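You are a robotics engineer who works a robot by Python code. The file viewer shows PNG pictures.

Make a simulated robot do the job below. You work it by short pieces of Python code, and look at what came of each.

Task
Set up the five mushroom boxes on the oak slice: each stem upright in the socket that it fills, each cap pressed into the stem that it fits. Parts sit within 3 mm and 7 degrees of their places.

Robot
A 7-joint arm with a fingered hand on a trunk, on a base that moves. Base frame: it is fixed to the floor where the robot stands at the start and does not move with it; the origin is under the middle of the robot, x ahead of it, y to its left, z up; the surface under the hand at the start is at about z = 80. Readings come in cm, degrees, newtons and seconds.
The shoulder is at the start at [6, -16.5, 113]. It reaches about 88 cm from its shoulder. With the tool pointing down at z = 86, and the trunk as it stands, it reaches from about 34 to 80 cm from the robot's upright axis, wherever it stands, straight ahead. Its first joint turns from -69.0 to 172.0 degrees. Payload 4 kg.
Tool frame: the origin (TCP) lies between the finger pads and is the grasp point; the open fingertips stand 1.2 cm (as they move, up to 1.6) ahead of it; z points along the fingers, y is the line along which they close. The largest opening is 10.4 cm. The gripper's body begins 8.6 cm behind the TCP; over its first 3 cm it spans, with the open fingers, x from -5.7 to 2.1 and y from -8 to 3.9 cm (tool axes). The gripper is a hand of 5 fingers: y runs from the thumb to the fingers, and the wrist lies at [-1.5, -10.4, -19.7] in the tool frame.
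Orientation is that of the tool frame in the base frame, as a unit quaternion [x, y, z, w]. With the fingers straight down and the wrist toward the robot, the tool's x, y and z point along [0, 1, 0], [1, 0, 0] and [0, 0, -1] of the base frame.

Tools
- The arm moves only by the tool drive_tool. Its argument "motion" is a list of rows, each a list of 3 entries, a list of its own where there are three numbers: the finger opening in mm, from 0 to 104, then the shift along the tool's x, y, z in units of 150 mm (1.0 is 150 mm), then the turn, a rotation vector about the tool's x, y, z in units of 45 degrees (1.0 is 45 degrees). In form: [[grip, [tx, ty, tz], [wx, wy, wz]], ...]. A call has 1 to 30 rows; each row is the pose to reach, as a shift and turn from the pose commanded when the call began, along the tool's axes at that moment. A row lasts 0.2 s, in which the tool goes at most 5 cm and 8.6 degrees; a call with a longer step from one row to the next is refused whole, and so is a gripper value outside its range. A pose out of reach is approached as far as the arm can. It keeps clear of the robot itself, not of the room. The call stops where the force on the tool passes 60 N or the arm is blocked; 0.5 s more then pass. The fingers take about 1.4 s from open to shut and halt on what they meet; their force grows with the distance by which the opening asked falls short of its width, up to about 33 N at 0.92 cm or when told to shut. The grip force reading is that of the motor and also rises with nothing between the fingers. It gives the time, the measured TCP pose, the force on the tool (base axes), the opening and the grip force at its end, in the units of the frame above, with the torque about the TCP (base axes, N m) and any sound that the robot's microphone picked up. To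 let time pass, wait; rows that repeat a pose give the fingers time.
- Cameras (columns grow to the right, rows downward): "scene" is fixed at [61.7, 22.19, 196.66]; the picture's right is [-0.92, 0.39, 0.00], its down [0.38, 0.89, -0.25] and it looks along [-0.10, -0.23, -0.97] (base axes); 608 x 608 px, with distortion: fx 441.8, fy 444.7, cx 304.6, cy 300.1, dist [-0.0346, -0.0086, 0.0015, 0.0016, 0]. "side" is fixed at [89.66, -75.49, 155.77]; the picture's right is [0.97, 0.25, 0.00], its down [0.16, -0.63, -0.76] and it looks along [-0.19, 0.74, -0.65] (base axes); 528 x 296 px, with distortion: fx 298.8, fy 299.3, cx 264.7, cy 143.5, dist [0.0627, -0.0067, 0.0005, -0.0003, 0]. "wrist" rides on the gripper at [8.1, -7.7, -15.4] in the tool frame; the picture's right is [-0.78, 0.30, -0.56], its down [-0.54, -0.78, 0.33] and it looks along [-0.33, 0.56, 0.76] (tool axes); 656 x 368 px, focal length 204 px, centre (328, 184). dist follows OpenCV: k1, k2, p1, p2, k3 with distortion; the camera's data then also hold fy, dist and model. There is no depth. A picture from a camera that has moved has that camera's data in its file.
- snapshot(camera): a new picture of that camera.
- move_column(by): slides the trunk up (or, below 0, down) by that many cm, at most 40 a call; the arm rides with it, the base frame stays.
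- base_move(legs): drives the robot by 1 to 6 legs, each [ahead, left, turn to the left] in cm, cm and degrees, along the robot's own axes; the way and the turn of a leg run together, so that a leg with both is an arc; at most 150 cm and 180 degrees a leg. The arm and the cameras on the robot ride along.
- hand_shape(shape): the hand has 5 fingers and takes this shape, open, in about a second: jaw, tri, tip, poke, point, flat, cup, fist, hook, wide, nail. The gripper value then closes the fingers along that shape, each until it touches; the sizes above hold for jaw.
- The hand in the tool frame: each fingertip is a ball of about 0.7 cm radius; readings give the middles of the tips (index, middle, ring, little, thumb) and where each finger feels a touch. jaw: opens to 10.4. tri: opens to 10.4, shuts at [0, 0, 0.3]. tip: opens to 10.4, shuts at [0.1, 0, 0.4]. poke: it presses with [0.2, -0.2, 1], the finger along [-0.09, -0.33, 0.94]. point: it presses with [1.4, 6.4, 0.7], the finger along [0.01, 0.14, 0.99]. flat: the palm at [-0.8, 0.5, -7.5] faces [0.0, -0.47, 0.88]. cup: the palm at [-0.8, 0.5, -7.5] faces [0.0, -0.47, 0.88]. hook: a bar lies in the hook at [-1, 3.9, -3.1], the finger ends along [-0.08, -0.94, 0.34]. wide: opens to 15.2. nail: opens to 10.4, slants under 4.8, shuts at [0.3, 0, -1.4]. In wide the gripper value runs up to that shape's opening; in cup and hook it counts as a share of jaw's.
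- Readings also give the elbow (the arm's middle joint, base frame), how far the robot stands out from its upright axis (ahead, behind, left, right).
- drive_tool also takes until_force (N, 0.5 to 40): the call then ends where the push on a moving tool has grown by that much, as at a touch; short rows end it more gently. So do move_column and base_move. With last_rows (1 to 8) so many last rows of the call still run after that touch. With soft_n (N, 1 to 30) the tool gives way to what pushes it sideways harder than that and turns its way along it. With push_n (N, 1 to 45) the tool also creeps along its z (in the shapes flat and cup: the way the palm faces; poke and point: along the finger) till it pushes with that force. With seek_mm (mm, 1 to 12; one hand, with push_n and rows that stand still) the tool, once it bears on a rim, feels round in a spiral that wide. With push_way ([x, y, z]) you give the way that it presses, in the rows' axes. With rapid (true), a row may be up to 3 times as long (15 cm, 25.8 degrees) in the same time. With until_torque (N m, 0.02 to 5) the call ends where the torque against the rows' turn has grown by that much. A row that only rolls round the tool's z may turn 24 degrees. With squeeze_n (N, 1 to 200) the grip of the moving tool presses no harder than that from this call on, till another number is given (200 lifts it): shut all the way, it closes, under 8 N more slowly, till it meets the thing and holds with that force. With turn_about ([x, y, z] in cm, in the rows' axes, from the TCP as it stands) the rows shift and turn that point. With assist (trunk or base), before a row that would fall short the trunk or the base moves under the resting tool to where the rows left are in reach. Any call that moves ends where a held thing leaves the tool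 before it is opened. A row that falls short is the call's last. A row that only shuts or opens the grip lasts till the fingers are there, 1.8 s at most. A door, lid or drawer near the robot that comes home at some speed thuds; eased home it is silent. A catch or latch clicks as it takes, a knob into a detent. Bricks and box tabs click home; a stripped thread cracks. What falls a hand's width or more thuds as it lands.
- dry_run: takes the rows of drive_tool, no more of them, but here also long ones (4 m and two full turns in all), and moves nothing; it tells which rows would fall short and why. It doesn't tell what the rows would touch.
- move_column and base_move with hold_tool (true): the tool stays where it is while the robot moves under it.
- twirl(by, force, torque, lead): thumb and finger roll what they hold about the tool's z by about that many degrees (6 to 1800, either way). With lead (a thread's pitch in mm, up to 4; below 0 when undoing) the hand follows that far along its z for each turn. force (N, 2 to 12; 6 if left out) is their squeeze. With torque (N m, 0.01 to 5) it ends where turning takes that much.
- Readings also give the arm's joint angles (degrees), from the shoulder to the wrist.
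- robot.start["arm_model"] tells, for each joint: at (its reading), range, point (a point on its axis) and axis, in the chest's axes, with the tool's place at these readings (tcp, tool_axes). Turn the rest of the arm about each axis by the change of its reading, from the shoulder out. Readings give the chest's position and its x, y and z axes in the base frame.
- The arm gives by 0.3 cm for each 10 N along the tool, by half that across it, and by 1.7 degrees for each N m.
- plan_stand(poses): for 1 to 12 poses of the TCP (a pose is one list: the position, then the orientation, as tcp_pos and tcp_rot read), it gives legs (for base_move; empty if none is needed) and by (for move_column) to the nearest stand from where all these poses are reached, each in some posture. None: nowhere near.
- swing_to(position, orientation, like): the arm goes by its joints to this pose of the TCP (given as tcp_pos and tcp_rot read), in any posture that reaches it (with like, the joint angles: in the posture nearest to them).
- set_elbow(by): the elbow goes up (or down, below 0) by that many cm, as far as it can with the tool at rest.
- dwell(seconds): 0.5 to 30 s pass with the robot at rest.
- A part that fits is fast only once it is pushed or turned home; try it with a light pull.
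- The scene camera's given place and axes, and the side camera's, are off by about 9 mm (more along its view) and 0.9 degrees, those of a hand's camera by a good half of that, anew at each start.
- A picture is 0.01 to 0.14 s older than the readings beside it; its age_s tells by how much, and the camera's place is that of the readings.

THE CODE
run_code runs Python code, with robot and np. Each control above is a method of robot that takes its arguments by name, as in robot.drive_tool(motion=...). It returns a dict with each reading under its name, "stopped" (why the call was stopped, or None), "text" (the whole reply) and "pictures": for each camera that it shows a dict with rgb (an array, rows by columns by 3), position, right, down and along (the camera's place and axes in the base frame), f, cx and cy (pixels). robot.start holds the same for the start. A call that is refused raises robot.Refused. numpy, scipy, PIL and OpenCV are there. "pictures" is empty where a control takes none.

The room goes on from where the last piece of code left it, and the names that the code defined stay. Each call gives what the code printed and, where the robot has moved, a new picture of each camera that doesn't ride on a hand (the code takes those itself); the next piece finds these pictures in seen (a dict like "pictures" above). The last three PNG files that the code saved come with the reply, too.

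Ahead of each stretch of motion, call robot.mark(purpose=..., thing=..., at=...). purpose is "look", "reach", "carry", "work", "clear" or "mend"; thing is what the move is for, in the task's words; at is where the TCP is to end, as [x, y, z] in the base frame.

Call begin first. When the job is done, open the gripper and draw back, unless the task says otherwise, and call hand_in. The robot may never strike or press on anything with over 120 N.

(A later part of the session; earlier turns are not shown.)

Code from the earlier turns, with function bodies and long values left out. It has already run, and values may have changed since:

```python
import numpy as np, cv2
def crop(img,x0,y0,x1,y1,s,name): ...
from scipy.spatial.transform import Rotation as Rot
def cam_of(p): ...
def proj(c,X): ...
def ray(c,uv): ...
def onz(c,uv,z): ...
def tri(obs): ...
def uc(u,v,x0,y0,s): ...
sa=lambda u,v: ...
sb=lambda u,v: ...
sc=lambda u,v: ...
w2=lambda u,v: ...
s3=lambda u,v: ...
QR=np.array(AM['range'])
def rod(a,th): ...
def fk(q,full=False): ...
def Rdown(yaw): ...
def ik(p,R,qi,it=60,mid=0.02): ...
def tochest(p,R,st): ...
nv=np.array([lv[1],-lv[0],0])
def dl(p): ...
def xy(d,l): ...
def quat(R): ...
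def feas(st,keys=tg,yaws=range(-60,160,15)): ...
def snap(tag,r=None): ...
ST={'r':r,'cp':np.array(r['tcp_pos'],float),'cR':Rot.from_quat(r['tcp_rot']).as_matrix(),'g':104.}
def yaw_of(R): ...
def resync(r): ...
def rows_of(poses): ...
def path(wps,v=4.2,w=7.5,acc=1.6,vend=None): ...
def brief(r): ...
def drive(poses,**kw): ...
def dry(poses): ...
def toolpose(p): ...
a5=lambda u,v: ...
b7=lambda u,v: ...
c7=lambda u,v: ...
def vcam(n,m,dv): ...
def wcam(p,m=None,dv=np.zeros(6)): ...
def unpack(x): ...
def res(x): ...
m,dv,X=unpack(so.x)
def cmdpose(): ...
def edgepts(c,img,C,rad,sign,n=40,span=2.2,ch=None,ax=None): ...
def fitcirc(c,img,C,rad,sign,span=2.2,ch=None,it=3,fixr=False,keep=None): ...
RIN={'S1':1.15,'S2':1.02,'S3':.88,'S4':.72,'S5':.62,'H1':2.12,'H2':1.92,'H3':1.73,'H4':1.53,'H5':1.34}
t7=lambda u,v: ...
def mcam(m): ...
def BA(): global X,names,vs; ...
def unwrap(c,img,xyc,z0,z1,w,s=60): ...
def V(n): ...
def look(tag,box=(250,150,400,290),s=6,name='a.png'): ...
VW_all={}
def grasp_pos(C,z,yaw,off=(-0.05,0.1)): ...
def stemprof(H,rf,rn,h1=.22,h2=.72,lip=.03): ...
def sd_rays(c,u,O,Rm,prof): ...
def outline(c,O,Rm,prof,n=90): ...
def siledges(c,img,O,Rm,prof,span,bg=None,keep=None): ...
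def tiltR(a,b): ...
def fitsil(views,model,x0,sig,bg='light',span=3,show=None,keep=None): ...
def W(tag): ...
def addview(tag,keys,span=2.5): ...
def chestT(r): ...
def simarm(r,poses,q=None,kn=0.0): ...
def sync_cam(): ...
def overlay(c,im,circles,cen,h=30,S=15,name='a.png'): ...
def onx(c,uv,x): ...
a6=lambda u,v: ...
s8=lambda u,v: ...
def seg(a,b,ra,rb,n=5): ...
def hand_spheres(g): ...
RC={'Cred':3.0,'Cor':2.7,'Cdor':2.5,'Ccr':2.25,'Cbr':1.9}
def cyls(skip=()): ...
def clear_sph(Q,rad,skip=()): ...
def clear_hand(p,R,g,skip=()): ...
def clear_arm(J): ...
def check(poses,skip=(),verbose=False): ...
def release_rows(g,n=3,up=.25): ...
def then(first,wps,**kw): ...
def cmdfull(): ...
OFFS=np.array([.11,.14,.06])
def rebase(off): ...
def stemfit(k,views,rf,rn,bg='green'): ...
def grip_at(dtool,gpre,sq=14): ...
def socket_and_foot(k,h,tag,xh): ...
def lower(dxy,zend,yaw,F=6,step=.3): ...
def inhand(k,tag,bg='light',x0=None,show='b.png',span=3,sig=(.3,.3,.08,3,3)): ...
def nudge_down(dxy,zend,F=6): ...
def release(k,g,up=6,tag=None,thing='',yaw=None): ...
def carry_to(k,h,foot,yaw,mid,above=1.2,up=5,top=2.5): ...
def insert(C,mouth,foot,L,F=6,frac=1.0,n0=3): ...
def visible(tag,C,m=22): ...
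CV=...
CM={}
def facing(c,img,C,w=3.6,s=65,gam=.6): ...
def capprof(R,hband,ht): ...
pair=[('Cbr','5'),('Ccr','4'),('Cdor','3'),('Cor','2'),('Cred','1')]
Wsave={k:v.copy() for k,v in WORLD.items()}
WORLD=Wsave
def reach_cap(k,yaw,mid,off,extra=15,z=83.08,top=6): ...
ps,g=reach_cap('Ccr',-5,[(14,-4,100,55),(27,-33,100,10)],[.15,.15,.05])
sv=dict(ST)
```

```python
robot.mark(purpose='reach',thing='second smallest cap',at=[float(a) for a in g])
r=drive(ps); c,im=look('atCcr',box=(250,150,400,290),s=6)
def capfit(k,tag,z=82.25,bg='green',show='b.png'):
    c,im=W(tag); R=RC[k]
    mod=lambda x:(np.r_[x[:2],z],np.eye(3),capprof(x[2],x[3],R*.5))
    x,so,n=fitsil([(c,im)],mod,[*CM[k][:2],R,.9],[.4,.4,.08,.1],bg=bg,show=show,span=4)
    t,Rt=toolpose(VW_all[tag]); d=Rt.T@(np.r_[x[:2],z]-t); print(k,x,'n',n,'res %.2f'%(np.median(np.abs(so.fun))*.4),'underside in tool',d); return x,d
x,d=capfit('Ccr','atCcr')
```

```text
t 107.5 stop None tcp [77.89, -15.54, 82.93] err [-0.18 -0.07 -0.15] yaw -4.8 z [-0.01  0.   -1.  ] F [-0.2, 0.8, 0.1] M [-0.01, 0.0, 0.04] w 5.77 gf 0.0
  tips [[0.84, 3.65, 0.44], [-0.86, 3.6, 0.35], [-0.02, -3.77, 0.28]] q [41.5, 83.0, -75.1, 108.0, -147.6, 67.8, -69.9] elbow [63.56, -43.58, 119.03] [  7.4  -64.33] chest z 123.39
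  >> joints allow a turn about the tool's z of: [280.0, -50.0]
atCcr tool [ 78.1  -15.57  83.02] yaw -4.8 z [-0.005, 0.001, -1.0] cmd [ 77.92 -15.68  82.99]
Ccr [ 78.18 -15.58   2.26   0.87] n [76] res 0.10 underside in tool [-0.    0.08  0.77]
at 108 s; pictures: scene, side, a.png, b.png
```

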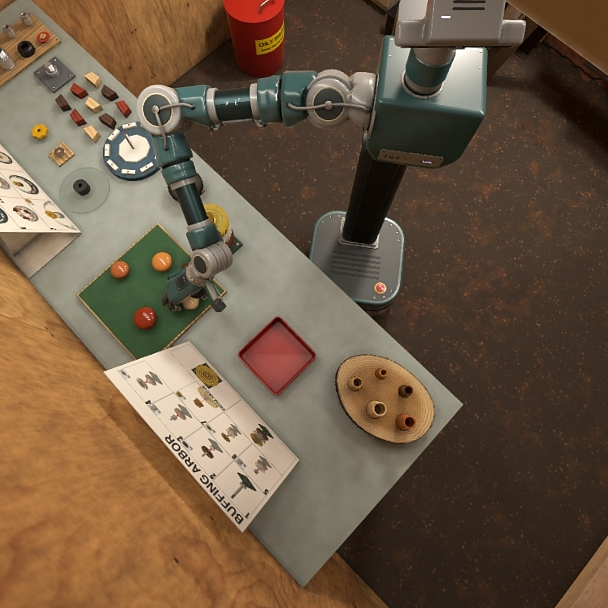

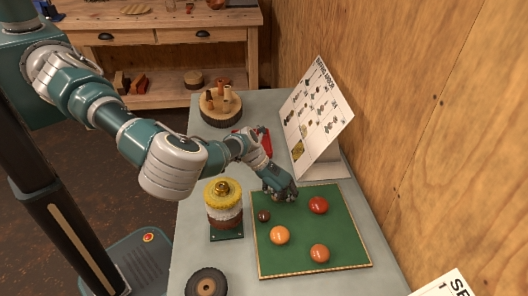

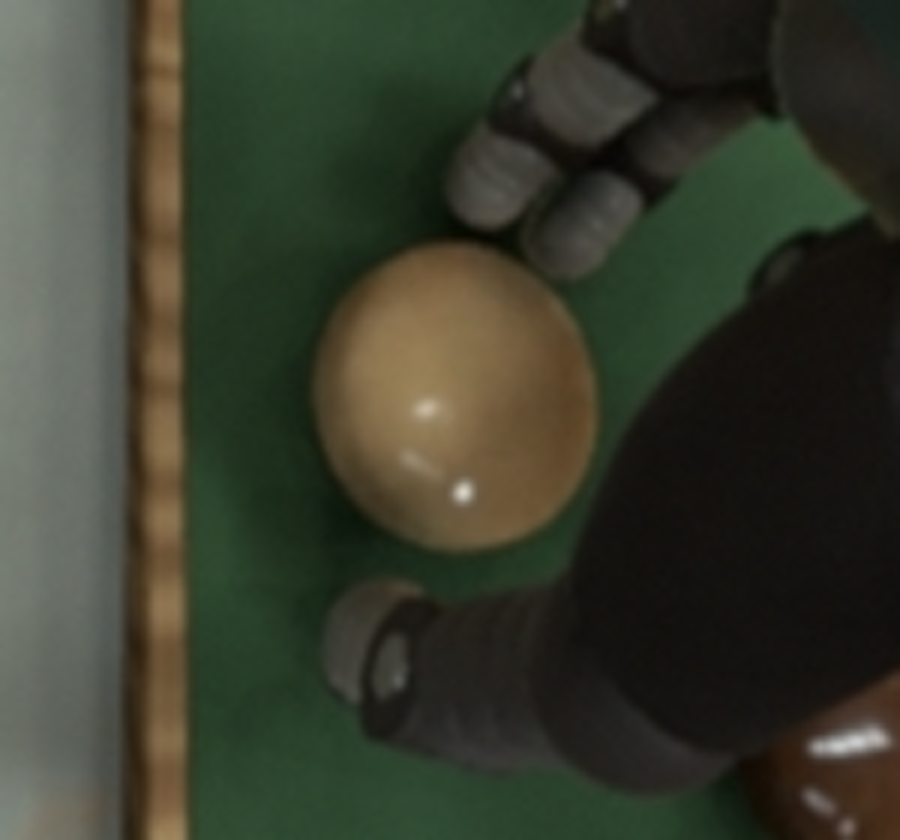

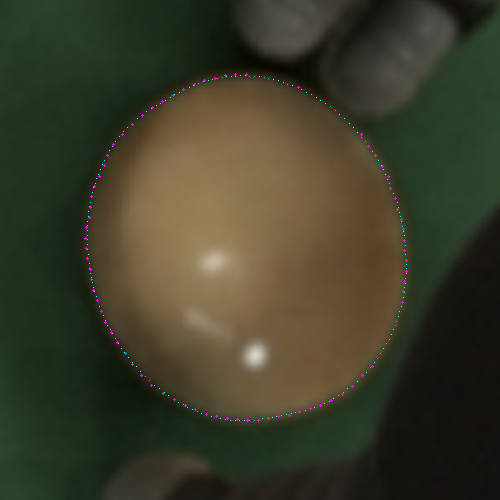

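```python
r=grip_at([0,0,-.08],50)
c,im=look('gripCcr',box=(250,150,400,290),s=6)
x,d=capfit('Ccr','gripCcr')
```

```text
t 109.3 stop None tcp [77.86, -15.64, 83.07] err [-0.24 -0.07 -0.03] yaw -4.8 z [-0.01  0.   -1.  ] F [0.4, -0.9, 0.5] M [-0.03, 0.01, 0.02] w 3.89 gf 14.0
  tips [[0.88, 2.47, 0.4], [-0.89, 2.5, 0.46], [0.01, -2.76, 0.31]] q [41.5, 83.2, -75.0, 108.2, -147.4, 67.9, -70.0] elbow [63.6, -43.71, 119.28] [  7.39 -64.46] chest z 123.39
  >> touch: [[0.7, 2.11, 0.42], [-0.74, 2.04, 0.41], -, -, [0.0, -2.27, 0.41]]
  >> joints allow a turn about the tool's z of: [280.0, -50.0]
gripCcr tool [ 78.12 -15.5   83.1 ] yaw -4.7 z [-0.004, 0.003, -1.0] cmd [ 77.88 -15.66  83.13]
Ccr [ 78.01 -15.43   2.25   0.94] n [51] res 0.14 underside in tool [ 0.06 -0.11  0.85]
at 109 s; pictures: scene, side, a.png, b.png
```

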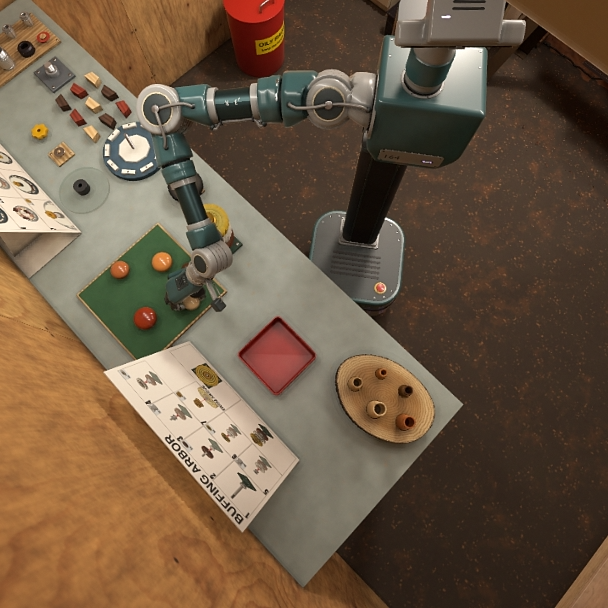

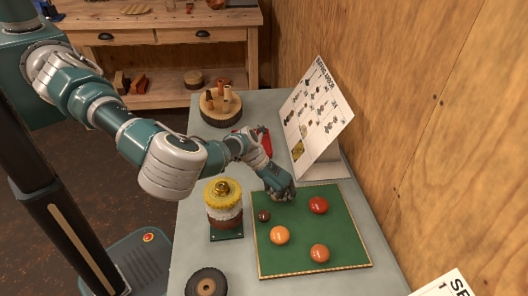

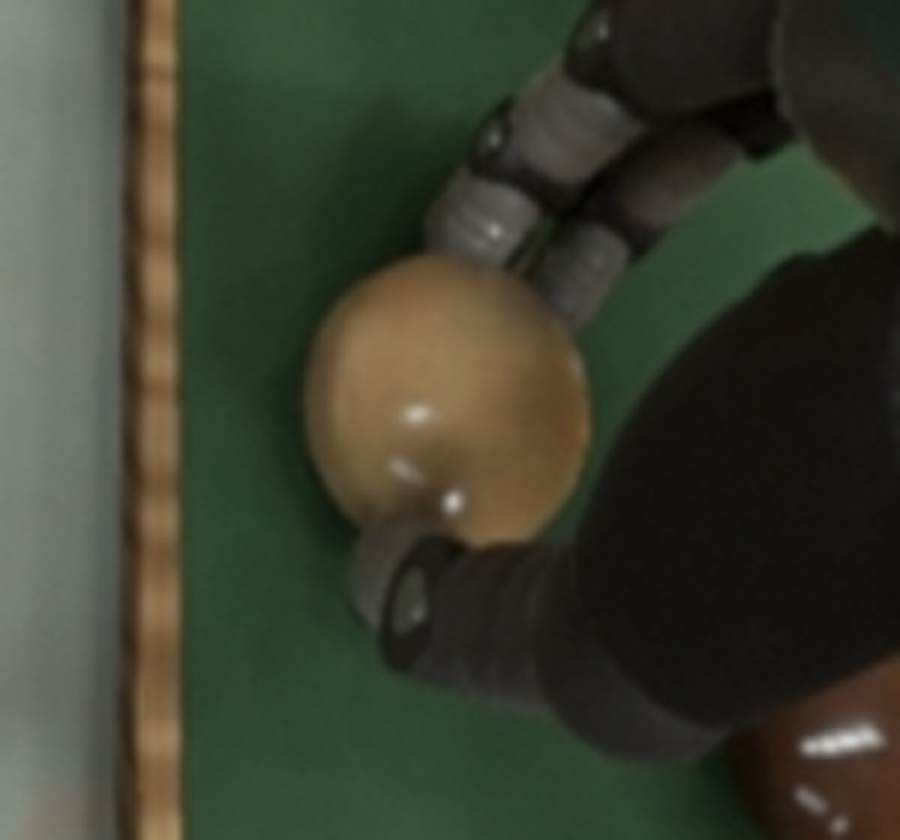

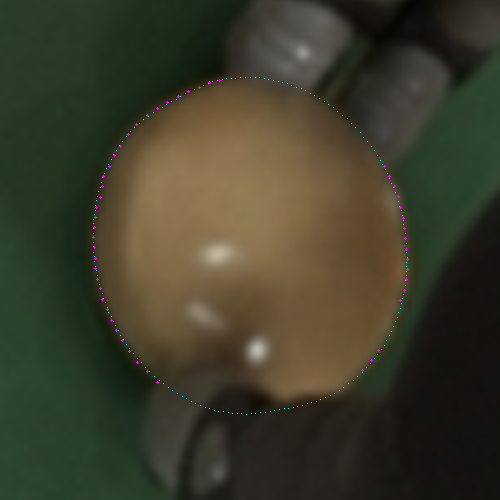

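```python
def carry_cap(k,i,cen,yaw,mid,above=.8,up=6,top=5,off=OFFS):
    L=ST['at'][2]-81.45; rebase(off); M=X['M'+i]
    g=M+[0,0,L+above]-Rdown(yaw)@np.r_[cen[:2],0]
    ps=path([(ST['cp']+[0,0,up],ST['cR'],0)]+[(np.r_[xy(d,l),z],y,0) for d,l,z,y in mid]+[(g+[0,0,top],yaw,0),(g,yaw,0)],vend=.5)
    check([(p,R,RC[k]*20) for p,R,_ in ps],(k,))
    print('load clearance',[clear_sph(np.array([p]),np.array([RC[k]]),(k,'S'+i))[0] for p,R,_ in ps]); return ps,g,L
ps,g,L=carry_cap('Ccr','4',[0,-.05],98,[(27,-31,100,18),(9,-2,99,80)]); dry(ps)
print([(y,clear_hand(X['M4']+[0,0,.8],Rdown(y),54,('Ccr','S4'))) for y in (25,30,90,98,105,110)])
```

```text
24 rows; hand (2.0, 'S4') row 23 arm (5.5, 'nut') row 0 ik err 0.00 joint margins [101.  41.  71.  11.  18.  27.  23.] end q [  65.   18.  -76.   89. -132.   62. -149.] elbow z 110
load clearance [4.9, 5.7, 7.9, 11.1, 12.2, 14.1, 16.4, 18.7, 20.9, 21.9, 18.7, 15.9, 13.4, 11.4, 9.9, 8.8, 7.8, 7.4, 6.7, 5.8, 4.6, 4.0, 3.8, 3.7]
24 rows; every row is in reach
fingertips at the last pose, as now bent (base frame): [[35.1, 30.5, 91.4], [36.9, 30.8, 91.3], [39.0, 27.7, 97.9], [40.0, 28.0, 98.4], [36.8, 25.4, 91.4]]
[(25, (1.7, 'S2')), (30, (1.4, 'S2')), (90, (1.2, 'S2')), (98, (1.6, 'S2')), (105, (2.1, 'S2')), (110, (2.1, 'S2'))]
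at 109 s; pictures: scene, side
```

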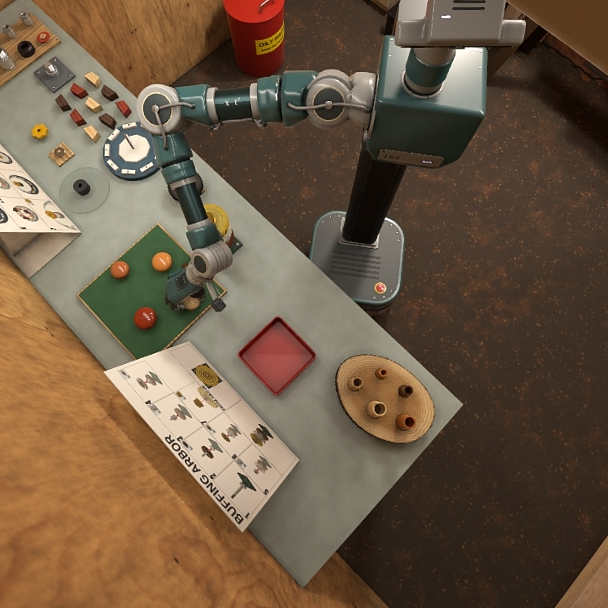

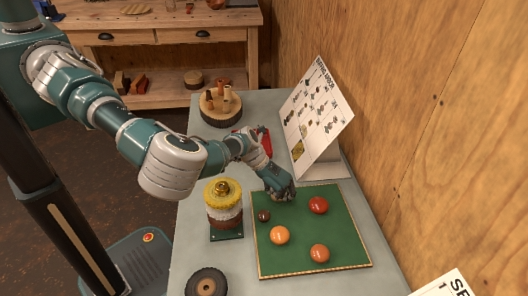

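```python
ps,g,L=carry_cap('Ccr','4',[0,-.05],102,[(27,-31,100,18),(9,-2,99,82)])
robot.mark(purpose='carry',thing='second smallest cap',at=[float(g[0]),float(g[1]),float(g[2]-1.6)])
r=drive(ps); c,im=look('rimM4',box=(200,120,420,330),s=5)
```

```text
24 rows; hand (2.0, 'S4') row 23 arm (5.5, 'nut') row 0 ik err 0.00 joint margins [101.  42.  71.  11.  18.  27.  18.] end q [  65.   19.  -76.   88. -129.   60. -154.] elbow z 110
load clearance [4.9, 5.7, 8.0, 11.1, 12.2, 14.2, 16.6, 18.8, 21.0, 21.7, 18.6, 15.8, 13.4, 11.4, 10.0, 8.9, 7.8, 7.5, 6.8, 5.8, 4.6, 4.0, 3.8, 3.7]
t 114.5 stop None tcp [36.43, 28.11, 91.72] err [ 0.01 -0.16 -0.03] yaw 102.2 z [-0.  0. -1.] F [0.5, 0.0, -0.3] M [0.02, 0.0, -0.02] w 3.88 gf 14.2
  tips [[0.88, 2.47, 0.4], [-0.89, 2.5, 0.46], [-0.02, -2.71, 0.35]] q [66.9, 19.7, -78.7, 90.1, -128.2, 59.2, -152.2] elbow [57.12, -8.76, 110.73] [ 14.57 -29.65] chest z 123.07
  >> touch: [[0.7, 2.15, 0.36], [-0.69, 2.1, 0.39], -, -, [0.1, -2.23, 0.38]]
  >> joints allow a turn about the tool's z of: [140.0, -10.0]
rimM4 tool [36.41 28.2  91.76] yaw 102.2 z [-0.001, 0.004, -1.0] cmd [36.37 28.16 91.72]
at 114 s; pictures: scene, side, a.png
```

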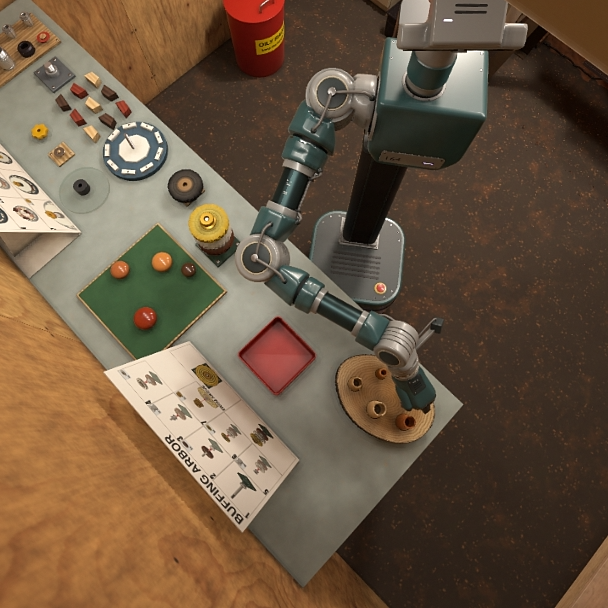

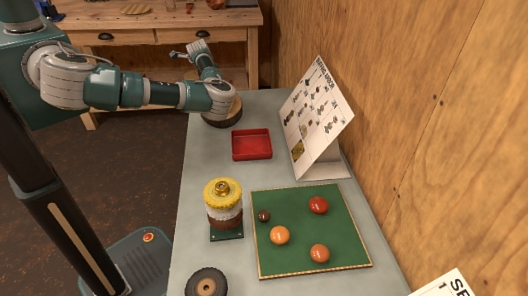

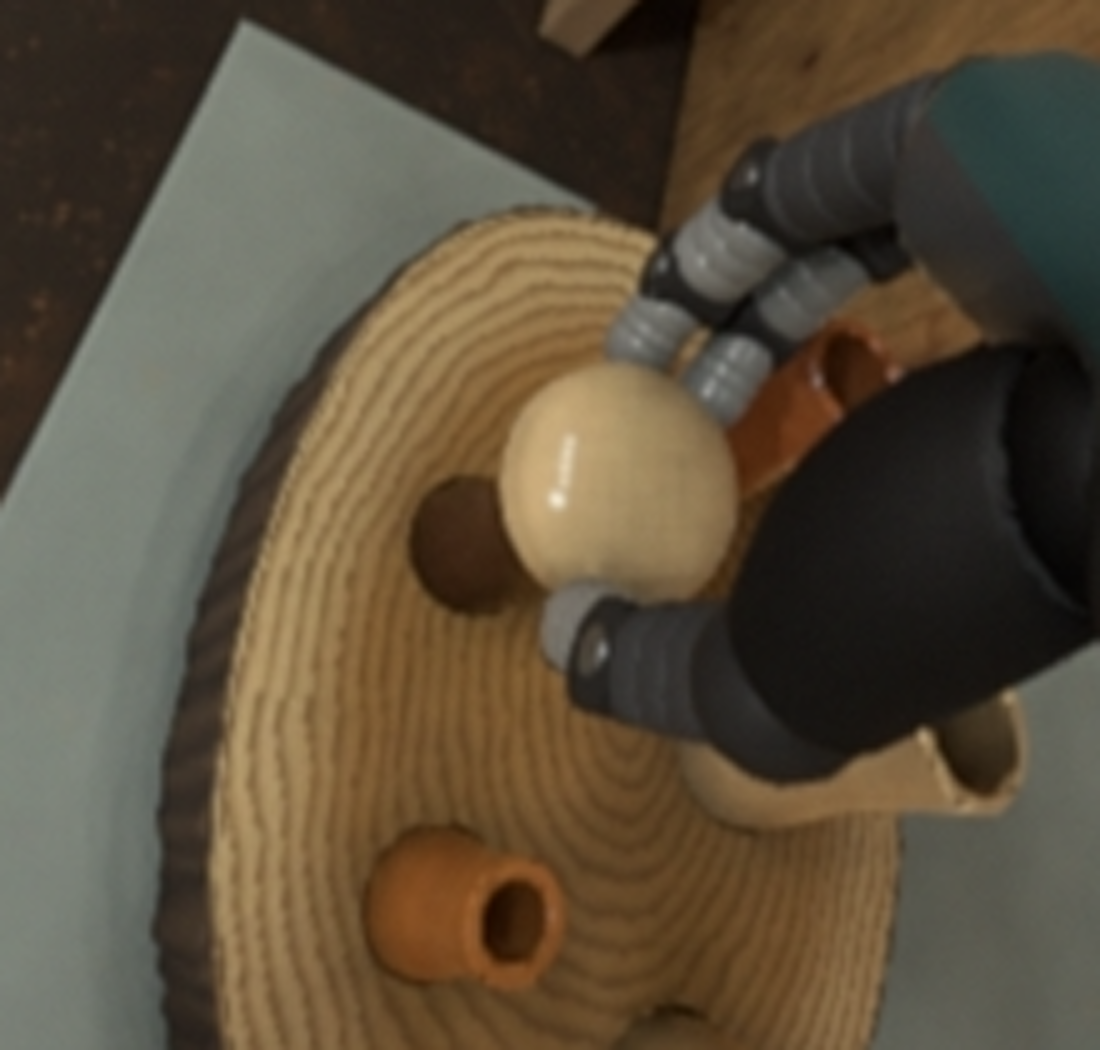

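```python
def offsets(tag,mouths=(),socks=()):
    c,im=wcam(VW_all[tag]),VW_all[tag]['rgb']; o=[]
    for k in mouths:
        C,rad,e,n=fitcirc(c,im,X[k],RIN[k]+.01,1,span=3); print(k,'d',C-X[k],'r %.2f e %.3f n %d'%(rad,e,n)); o.append(C-X[k])
    for h in socks:
        u0=proj(c,X[h])[0]; dd=proj(c,X[h]-[0,0,1])[0]-u0; dd/=np.linalg.norm(dd)
        C,rad,e,n=fitcirc(c,im,X[h],RIN[h],1,span=2,fixr=True,keep=lambda u:((u-u0)@dd)>0); print(h,'d',C-X[h],'e %.3f n %d'%(e,n)); o.append(C-X[h])
    return o
def capinhand(k,tag,z,bg=None,x0=(0,-.05),keep=None):
    p=VW_all[tag]; t,R=toolpose(p); c=wcam(p); F=np.diag([1,-1,-1.])
    mod=lambda x:(t+R@np.r_[x[:2],z],R@F,capprof(x[2],.92,RC[k]*.5))
    x,so,n=fitsil([(c,p['rgb'])],mod,[*x0,RC[k]],[.3,.3,.05],bg=bg,show='b.png',span=2.5,keep=keep); print(k,'in hand',x,'n',n,'res %.2f'%(np.median(np.abs(so.fun))*.4)); return x
o=offsets('rimM4',['M5'],['H4'])
capinhand('Ccr','gripCcr',.85,'green'); x=capinhand('Ccr','rimM4',.85)
a=VW_all['gripCcr']['rgb'][175:260,285:365]; b=VW_all['rimM4']['rgb'][175:260,285:365]
crop(np.hstack([a,b,(a//2+b//2)]),0,0,240,85,6,'c.png')
print('plug - mouth',ST['at']+ST['aR']@np.r_[0,-.05,L]-X['M4'])
```

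```text
M5 d [ 0.03 -0.03  0.  ] r 0.64 e 0.009 n 40
H4 d [ 0.02 -0.03  0.  ] e 0.018 n 20
Ccr in hand [ 0.05 -0.11  2.26] n [49] res 0.11
Ccr in hand [ 0.13 -0.17  2.23] n [79] res 0.16
plug - mouth [-0.02 -0.06  0.81]
at 114 s; pictures: b.png, c.png
```

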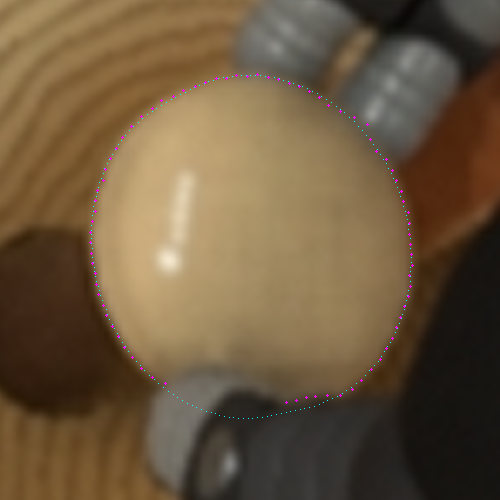

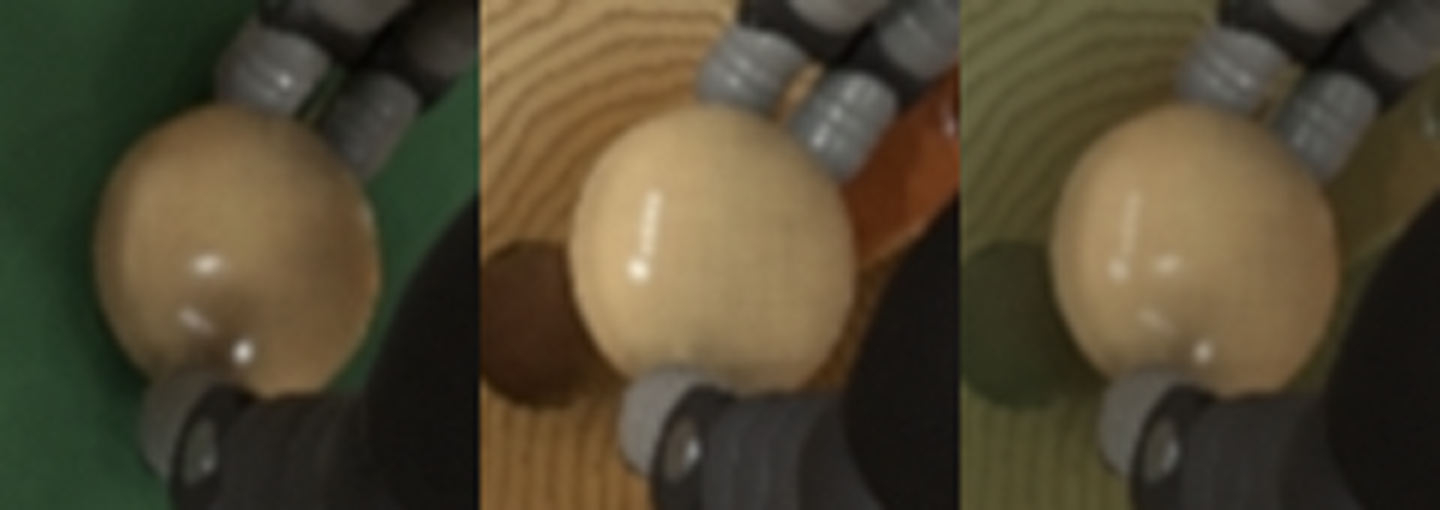

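```python
robot.mark(purpose='work',thing='second smallest cap',at=[36.45,28.25,90.2])
r=lower([.07,.07],89.6,102,F=4,step=.2); c,im=look('inM4',box=(250,150,400,290),s=6)
```

```text
t 117.1 stop stopped in row 11: the force on the tool changed by as much as was asked; the commanded pose now lies on the row's line, as far along as the tool got tcp [36.43, 28.32, 90.25] err [-0.05  0.05  0.61] yaw 102.2 z [-0.  0. -1.] F [-0.2, -0.6, 2.0] M [-0.04, 0.0, -0.01] w 3.82 gf 13.5
  tips [[0.83, 2.54, 0.43], [-0.78, 2.49, 0.32], [-0.09, -2.66, 0.22]] q [65.9, 19.4, -79.4, 88.6, -128.9, 57.6, -152.6] elbow [56.75, -9.27, 110.03] [ 14.03 -29.98] chest z 123.06
  >> touch: [[0.84, 2.06, 0.39], [-0.65, 2.04, 0.35], -, -, [0.06, -2.31, 0.45]]
  >> joints allow a turn about the tool's z of: [140.0, -10.0]
  >> stopped in row 11: the force on the tool changed by as much as was asked; the commanded pose now lies on the row's line, as far along as the tool got
inM4 tool [36.47 28.3  90.34] yaw 102.3 z [-0.002, 0.001, -1.0] cmd [36.45 28.22 90.18]
at 117 s; pictures: scene, side, a.png
```

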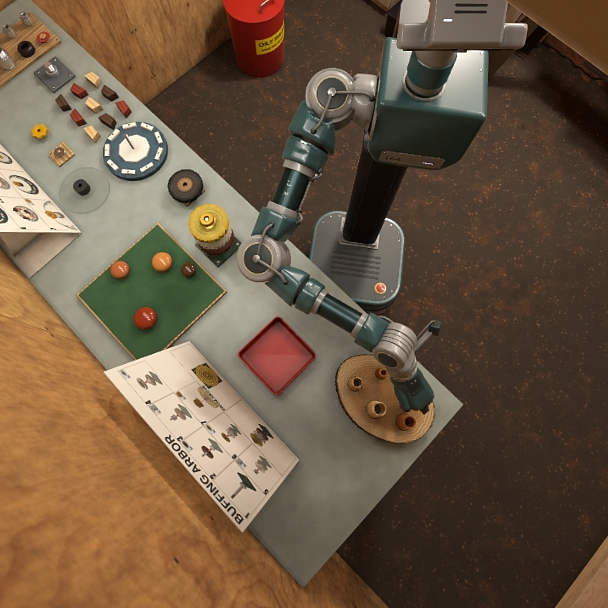

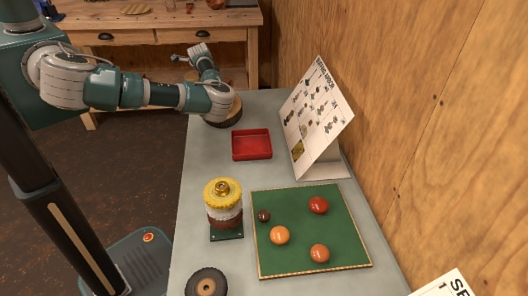

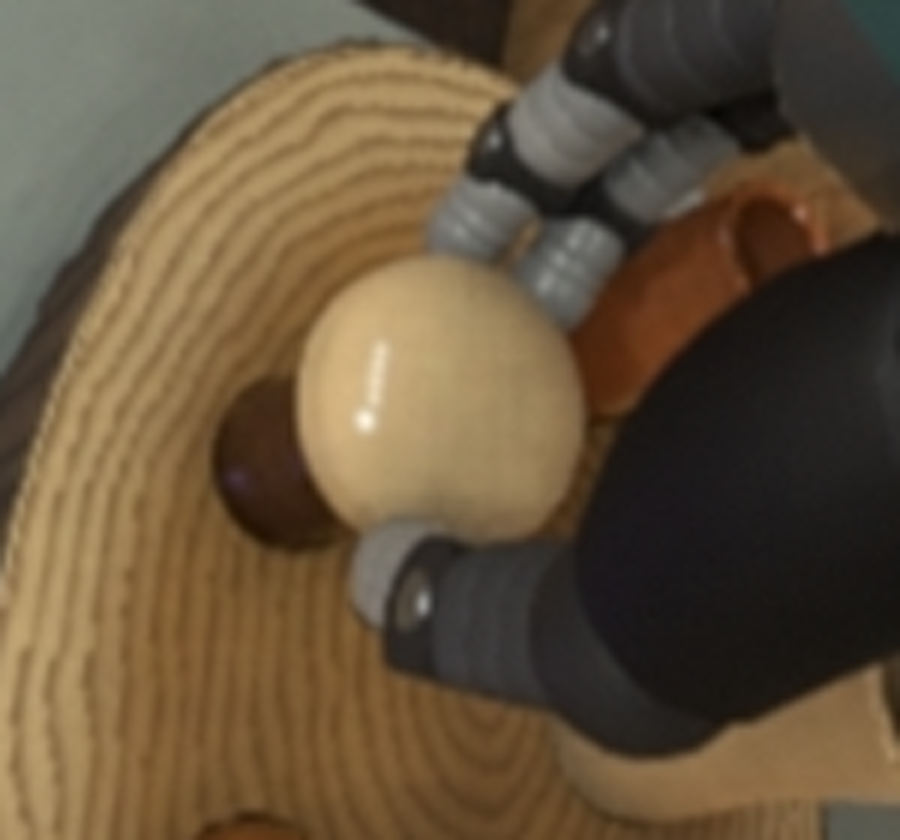

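```python
r=drive([(ST['cp'],ST['cR'],0)]*6,push_n=14); c,im=look('pressM4',box=(250,150,400,290),s=6)
x=capinhand('Ccr','pressM4',.85)
```

```text
t 118.7 stop None tcp [36.45, 28.36, 89.86] err [ 0.02  0.04 -0.39] yaw 102.2 z [-0.    0.01 -1.  ] F [1.2, 1.1, 7.1] M [0.0, 0.0, -0.02] w 3.86 gf 14.6
  tips [[0.77, 2.52, 0.47], [-0.8, 2.4, 0.33], [0.02, -2.78, 0.27]] q [65.5, 19.2, -79.6, 87.8, -129.4, 56.8, -152.9] elbow [56.5, -9.0, 109.81] [ 13.9  -29.64] chest z 123.2
  >> mean force: [1.11, -1.03, 9.41]
  >> touch: [[0.74, 2.06, 0.24], [-0.54, 1.95, 0.2], -, -, [-0.05, -2.3, 0.28]]
  >> joints allow a turn about the tool's z of: [140.0, -10.0]
  >> heard: snap
pressM4 tool [36.61 28.51 89.76] yaw 102.3 z [-0.0, 0.008, -1.0] cmd [36.47 28.25 89.29]
Ccr in hand [0.05 0.03 2.3 ] n [80] res 0.18
at 119 s; pictures: scene, side, a.png, b.png
```

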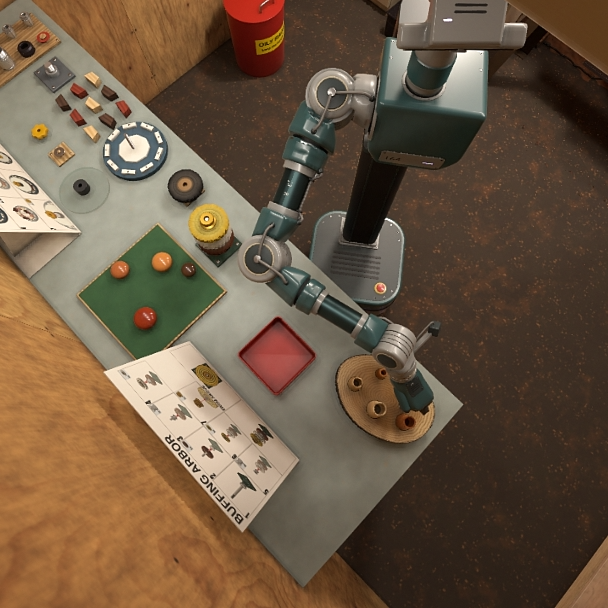

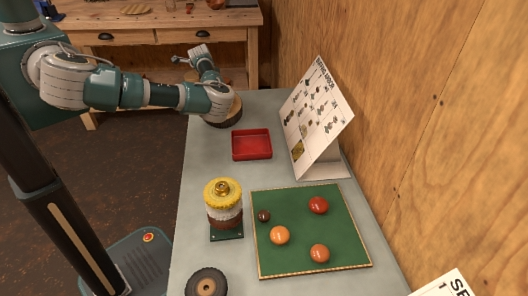

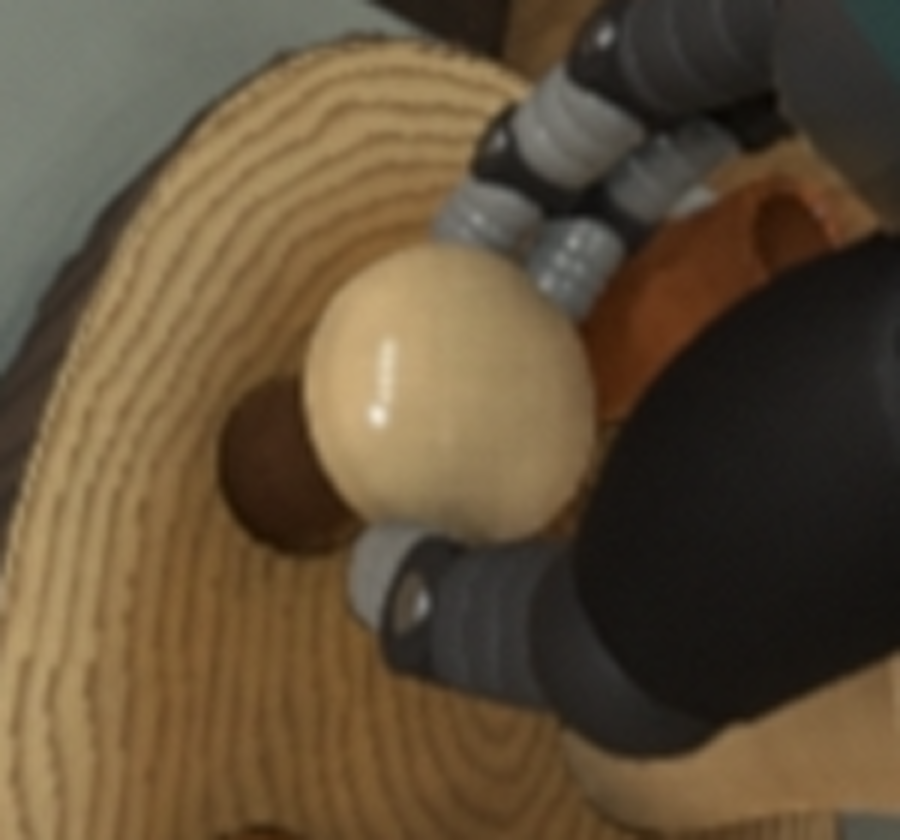

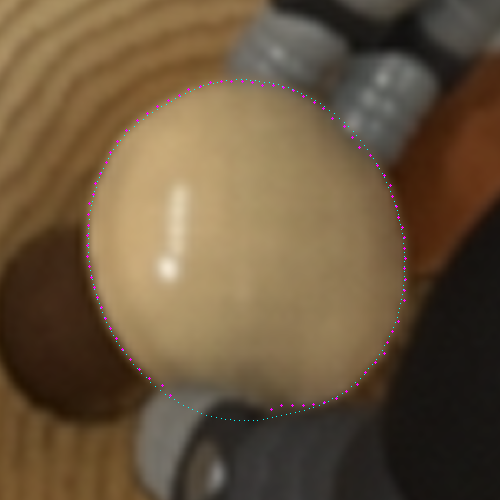

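```python
def release_cap(k,i,up,tag,thing,yaw=None,extra=11):
    za=ST['at'][2]; rebase(OFFS); p0=np.r_[ST['cp'][:2],za]; g=RC[k]*20+extra
    robot.mark(purpose='clear',thing=thing,at=[float(a) for a in p0+[0,0,up]])
    y=yaw_of(ST['cR'])
    ps=then([(p0,ST['cR'],g)]*3,[(p0+[0,0,up*.6],y,g),(p0+[0,0,up],y if yaw is None else yaw,g)],acc=1.6)
    print('clearance',min(clear_hand(p,R,gg,(k,'S'+i)) for p,R,gg in ps))
    r=drive(ps); WORLD[k]=X['M'+i]+[0,0,.6]
    return look(tag,box=(170,130,420,368),s=4,name='b.png')
c,im=release_cap('Ccr','4',7,'relM4','second smallest cap')
for y in (95,100,105,110,115,120):
    ps,g=reach_cap('Cbr',y,[(14,-6,101,100),(28,-36,103,y)],[.15,.15,.05],extra=13,top=14,z=83.15)
```

```text
clearance (1.6, 'S2')
t 120.6 stop None tcp [36.37, 28.12, 96.75] err [-0.21 -0.26 -0.01] yaw 102.2 z [-0.  0. -1.] F [-0.5, -0.5, -0.2] M [-0.01, -0.01, -0.01] w 5.49 gf 0.1
  tips [[0.85, 3.42, 0.43], [-0.91, 3.55, 0.39], [0.0, -3.64, 0.29]] q [71.8, 20.1, -77.1, 92.2, -123.8, 63.4, -151.9] elbow [57.42, -8.52, 113.39] [ 14.93 -29.54] chest z 123.21
  >> joints allow a turn about the tool's z of: [150.0, -10.0]
relM4 tool [36.56 28.27 96.85] yaw 102.3 z [-0.001, 0.003, -1.0] cmd [36.47 28.25 96.69]
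25 rows; hand (1.2, 'nut') row 24 arm (5.8, 'arbor') row 24 ik err 31.09 joint margins [15. 20.  1. 23. 41. 37.  0.] end q [ 155.  127. -146.   84.  -90.   73. -172.] elbow z 105
25 rows; hand (1.4, 'arbor') row 24 arm (5.9, 'arbor') row 24 ik err 33.86 joint margins [10. 20.  0. 23. 41. 34.  0.] end q [ 160.  127. -147.   80.  -90.   78. -172.] elbow z 104
25 rows; hand (1.7, 'Cor') row 24 arm (6.0, 'arbor') row 24 ik err 37.43 joint margins [ 3. 20.  0. 23. 41. 30.  0.] end q [ 167.  127. -147.   74.  -91.   85. -172.] elbow z 104
25 rows; hand (1.5, 'Cor') row 24 arm (6.1, 'arbor') row 24 ik err 40.78 joint margins [ 0. 20.  0. 23. 41. 25.  0.] end q [ 170.  127. -147.   70.  -91.   89. -172.] elbow z 104
25 rows; hand (1.2, 'Cor') row 24 arm (10.0, 'nut') row 4 ik err 48.91 joint margins [74. 45. 20. 23. 41. 45.  0.] end q [  61.   83. -100.   61.  -28.   59. -172.] elbow z 120
25 rows; hand (1.0, 'Cor') row 24 arm (10.0, 'nut') row 4 ik err 48.10 joint margins [92. 45. 57. 24. 41. 40.  0.] end q [  26.   81.  -55.   60.  -42.   66. -172.] elbow z 117
at 121 s; pictures: scene, side, b.png
```

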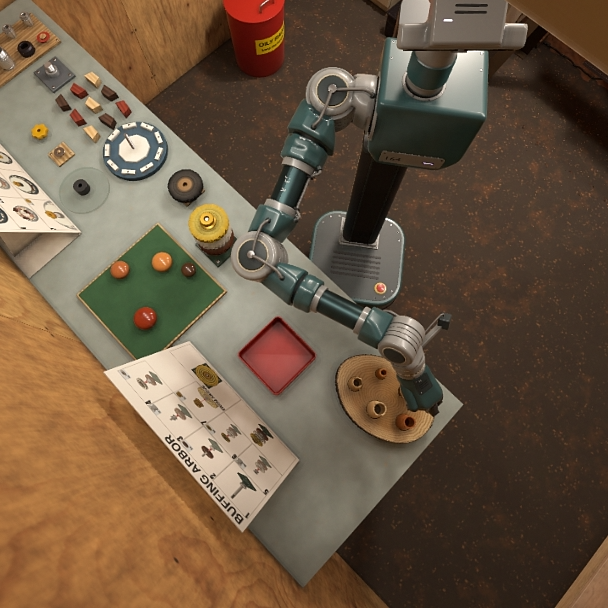

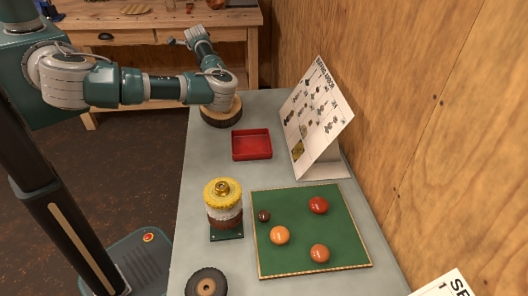

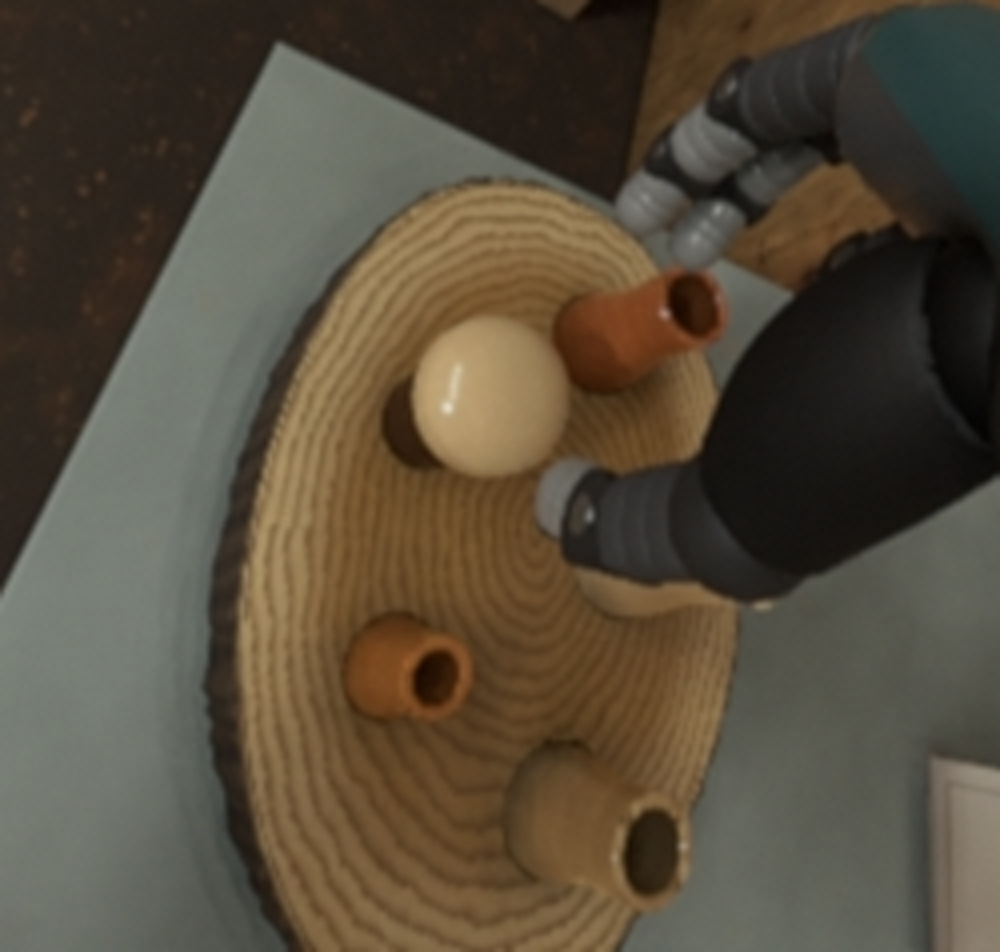

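```python
def Rlean(yaw,lean): return Rdown(yaw)@Rot.from_euler('y',-lean,degrees=True).as_matrix()   # lean>0: the hand's top goes toward its +x
print(Rlean(0,10)@np.array([0,0,-10.]))
for k in ['Cbr','Cor']:
    for lean in (0,6,10,14):
        print(k,lean,[(y,*clear_hand(np.r_[CM[k][:2],83.15],Rlean(y,lean),RC[k]*20+13,(k,))) for y in range(-105,-14,10)])
def reach_cap(k,R,mid,off,extra=15,z=83.1,top=6,back=(0,0,0)):
    rebase(np.array(off)); go=RC[k]*20+extra
    g=np.r_[CM[k][:2],z-.37]-R@np.array([0,0,.37])
    ps=path([(np.r_[xy(d,l),zz],y,ST['g']+(go-ST['g'])*(i+1)/len(mid)) for i,(d,l,zz,y) in enumerate(mid)]+[(g+[0,0,top]+back,R,go),(g,R,go)],vend=.5)
    check(ps,(k,)); return ps,g
for y in (-45,-55,-65):
    ps,g=reach_cap('Cbr',Rlean(y,10),[(14,-6,101,70),(27,-36,103,Rlean(y+45,5))],[.15,.15,.05],extra=13,top=9,back=nv*1.0)
```

```text
[0.   1.74 9.85]
Cbr 0 [(-105, -0.8, 'arbor'), (-95, -0.9, 'arbor'), (-85, -0.7, 'arbor'), (-75, -0.4, 'arbor'), (-65, -0.3, 'arbor'), (-55, -0.5, 'arbor'), (-45, -1.0, 'arbor'), (-35, -1.9, 'arbor'), (-25, -2.5, 'arbor'), (-15, -2.6, 'arbor')]
Cbr 6 [(-105, 0.0, 'arbor'), (-95, 0.1, 'arbor'), (-85, 0.3, 'arbor'), (-75, 0.6, 'arbor'), (-65, 0.5, 'Cor'), (-55, 0.3, 'Cor'), (-45, 0.2, 'arbor'), (-35, -0.6, 'arbor'), (-25, -1.3, 'arbor'), (-15, -1.9, 'arbor')]
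Cbr 10 [(-105, 0.6, 'arbor'), (-95, 0.5, 'arbor'), (-85, 0.6, 'arbor'), (-75, 0.8, 'Cor'), (-65, 0.4, 'Cor'), (-55, 0.3, 'Cor'), (-45, 0.4, 'Cor'), (-35, 0.3, 'arbor'), (-25, -0.5, 'arbor'), (-15, -1.2, 'arbor')]
Cbr 14 [(-105, 0.9, 'arbor'), (-95, 0.8, 'arbor'), (-85, 1.0, 'arbor'), (-75, 0.7, 'Cor'), (-65, 0.4, 'Cor'), (-55, 0.2, 'Cor'), (-45, 0.3, 'Cor'), (-35, 0.5, 'Cor'), (-25, 0.4, 'arbor'), (-15, -0.4, 'arbor')]
Cor 0 [(-105, 4.2, 'Cbr'), (-95, 3.8, 'Cbr'), (-85, 3.0, 'Cbr'), (-75, 2.2, 'Cbr'), (-65, 1.5, 'Cbr'), (-55, 1.0, 'Cbr'), (-45, 0.7, 'Cbr'), (-35, 0.6, 'Cbr'), (-25, 0.5, 'arbor'), (-15, 0.4, 'arbor')]
Cor 6 [(-105, 4.5, 'Cbr'), (-95, 3.8, 'Cbr'), (-85, 3.0, 'Cbr'), (-75, 2.3, 'Cbr'), (-65, 1.6, 'Cbr'), (-55, 1.0, 'Cbr'), (-45, 0.7, 'Cbr'), (-35, 0.6, 'Cbr'), (-25, 0.8, 'Cbr'), (-15, 0.8, 'arbor')]
Cor 10 [(-105, 4.5, 'Cbr'), (-95, 3.8, 'Cbr'), (-85, 3.1, 'Cbr'), (-75, 2.3, 'Cbr'), (-65, 1.6, 'Cbr'), (-55, 1.0, 'Cbr'), (-45, 0.7, 'Cbr'), (-35, 0.6, 'Cbr'), (-25, 0.8, 'Cbr'), (-15, 1.2, 'arbor')]
Cor 14 [(-105, 4.5, 'Cbr'), (-95, 3.8, 'Cbr'), (-85, 3.1, 'Cbr'), (-75, 2.3, 'Cbr'), (-65, 1.6, 'Cbr'), (-55, 1.1, 'Cbr'), (-45, 0.7, 'Cbr'), (-35, 0.6, 'Cbr'), (-25, 0.7, 'Cbr'), (-15, 1.1, 'Cbr')]
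28 rows; hand (0.3, 'Cor') row 27 arm (5.0, 'nut') row 27 ik err 0.00 joint margins [98. 45. 66. 12. 32.  8. 22.] end q [  49.   82.  -81.  103. -127.   91.  -50.] elbow z 119
29 rows; hand (0.2, 'Cor') row 28 arm (5.4, 'nut') row 28 ik err 0.00 joint margins [98. 45. 69. 13. 31.  2. 22.] end q [  48.   80.  -78.   99. -122.   95.  -44.] elbow z 118
31 rows; hand (0.4, 'Cor') row 30 arm (6.3, 'nut') row 30 ik err 1.63 joint margins [97. 45. 59. 13. 31.  0. 22.] end q [  58.   79.  -88.   95. -115.   96.  -38.] elbow z 119
at 121 s; pictures: scene, side
```

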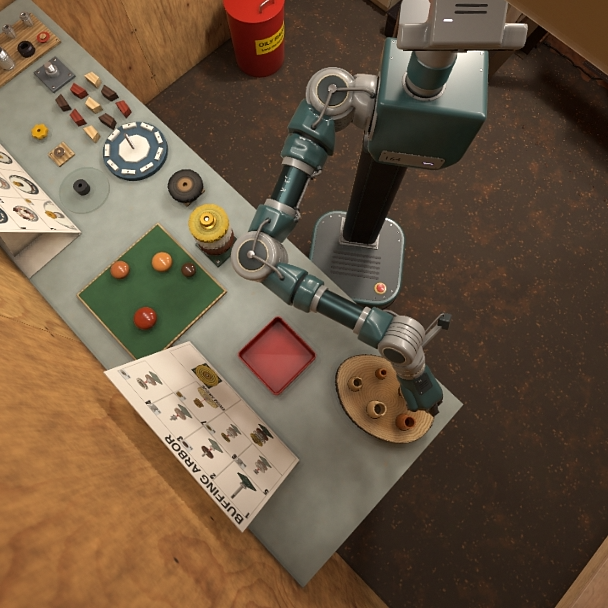

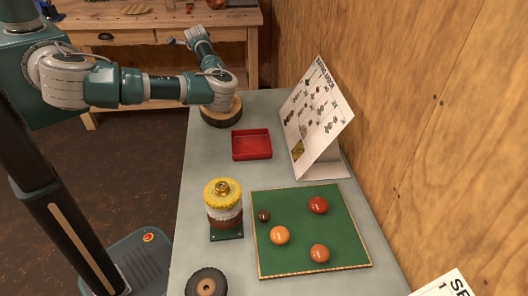

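```python
def simnext(ps,wps):
    sv=dict(ST); ST['cp'],ST['cR'],ST['g']=ps[-1]; p2=path(wps); ST.update(sv)
    sim=simarm(ST['r'],ps+p2)[len(ps):]; mg=np.min([np.minimum(q-QR[:,0],QR[:,1]-q) for q,J,e in sim],0)
    print('    next:',len(p2),sim[-1][0].round(0),'margins',mg.round(0),'arm',min(clear_arm(J) for q,J,e in sim),'err %.2f'%max(e for q,J,e in sim))
for y in (15,-65,-75,-85):
    print(y); ps,g=reach_cap('Cor',Rdown(y),[(16,-6,101,70),(30,-42,103,(y+30)/2+10 if y>0 else y+55)],[.15,.15,.05],extra=14,top=9,back=nv*1.0)
    for y2 in (30,95): simnext(ps,[(g+[0,0,9],y,0),(np.r_[xy(29,-40),103],y*.7+y2*.3,0),(np.r_[xy(18,4),100],y2,0),(X['M2']+[0,0,.8],y2,0)])
print([(y,clear_hand(X['M2']+[0,0,.6],Rdown(y),66,('Cor','S2'))) for y in range(10,111,10)])
Wsave=dict(WORLD); WORLD['Cor']=X['M2']+[0,0,.6]
for lean in (6,10,14): print('Cbr',lean,[(y,*clear_hand(np.r_[CM['Cbr'][:2],83.15],Rlean(y,lean),RC['Cbr']*20+13,('Cbr',))) for y in range(-75,-24,10)])
WORLD=Wsave
```

```text
15
26 rows; hand (1.7, 'arbor') row 25 arm (3.0, 'nut') row 25 ik err 0.00 joint margins [98. 34. 39. 16. 12. 35. 22.] end q [  64.  103. -108.  103. -152.   30.  -89.] elbow z 125
    next: 25 [  71.   -3.  -80.   61. -149.   91.  -89.] margins [97. 20. 41. 18. 14.  9. 58.] arm (3.7, 'nut') err 0.00
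    next: 25 [  68.   12.  -74.   71. -128.   58. -157.] margins [100.  32.  41.  21.  14.  48.  15.] arm (3.7, 'nut') err 0.00
-65
31 rows; hand (1.4, 'Cbr') row 30 arm (5.7, 'nut') row 30 ik err 0.00 joint margins [98. 45. 64. 15. 33. 15. 22.] end q [  49.   86.  -83.   93. -122.   84.  -39.] elbow z 121
    next: 25 [  74.   -3.  -86.   61. -143.   88.  -86.] margins [92. 20. 61. 25. 21.  0. 86.] arm (6.4, 'nut') err 0.84
    next: 32 [  70.   12.  -77.   71. -126.   57. -156.] margins [98. 35. 65. 18. 34. 11. 16.] arm (6.4, 'nut') err 0.00
-75
32 rows; hand (2.2, 'Cbr') row 31 arm (6.4, 'nut') row 31 ik err 0.00 joint margins [98. 45. 66. 15. 32.  8. 22.] end q [  49.   84.  -81.   89. -117.   88.  -34.] elbow z 120
    next: 26 [  78.   -3.  -92.   61. -137.   86.  -83.] margins [86. 20. 55. 27. 27.  0. 89.] arm (7.1, 'nut') err 2.45
    next: 33 [  70.   12.  -77.   71. -126.   57. -156.] margins [98. 35. 67. 18. 33.  5. 16.] arm (7.2, 'nut') err 0.00
-85
67 rows; hand (2.9, 'Cbr') row 66 arm (3.1, 'card') row 52 ik err 97.70 joint margins [ 0. 33.  0.  0. 31.  0.  0.] end q [  70.   81. -104.   84. -109.   89.  -28.] elbow z 120
    next: 26 [  83.   -3. -101.   61. -129.   82.  -80.] margins [75. 20. 44. 28. 35.  0. 92.] arm (8.2, 'nut') err 1.72
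    next: 34 [  80.   13.  -94.   71. -116.   47. -149.] margins [81. 36. 44. 19. 36.  2. 22.] arm (8.2, 'nut') err 0.00
[(10, (2.9, 'S1')), (20, (2.4, 'Ccr')), (30, (1.8, 'Ccr')), (40, (1.3, 'Ccr')), (50, (1.0, 'Ccr')), (60, (0.8, 'Ccr')), (70, (0.9, 'Ccr')), (80, (1.1, 'Ccr')), (90, (1.6, 'Ccr')), (100, (2.1, 'Ccr')), (110, (1.5, 'S1'))]
Cbr 6 [(-75, 0.6, 'arbor'), (-65, 0.9, 'arbor'), (-55, 0.7, 'arbor'), (-45, 0.2, 'arbor'), (-35, -0.6, 'arbor'), (-25, -1.3, 'arbor')]
Cbr 10 [(-75, 0.9, 'arbor'), (-65, 1.4, 'arbor'), (-55, 1.5, 'arbor'), (-45, 1.1, 'arbor'), (-35, 0.3, 'arbor'), (-25, -0.5, 'arbor')]
Cbr 14 [(-75, 1.3, 'arbor'), (-65, 1.8, 'arbor'), (-55, 2.2, 'arbor'), (-45, 1.9, 'arbor'), (-35, 1.2, 'arbor'), (-25, 0.4, 'arbor')]
at 121 s; pictures: scene, side
```

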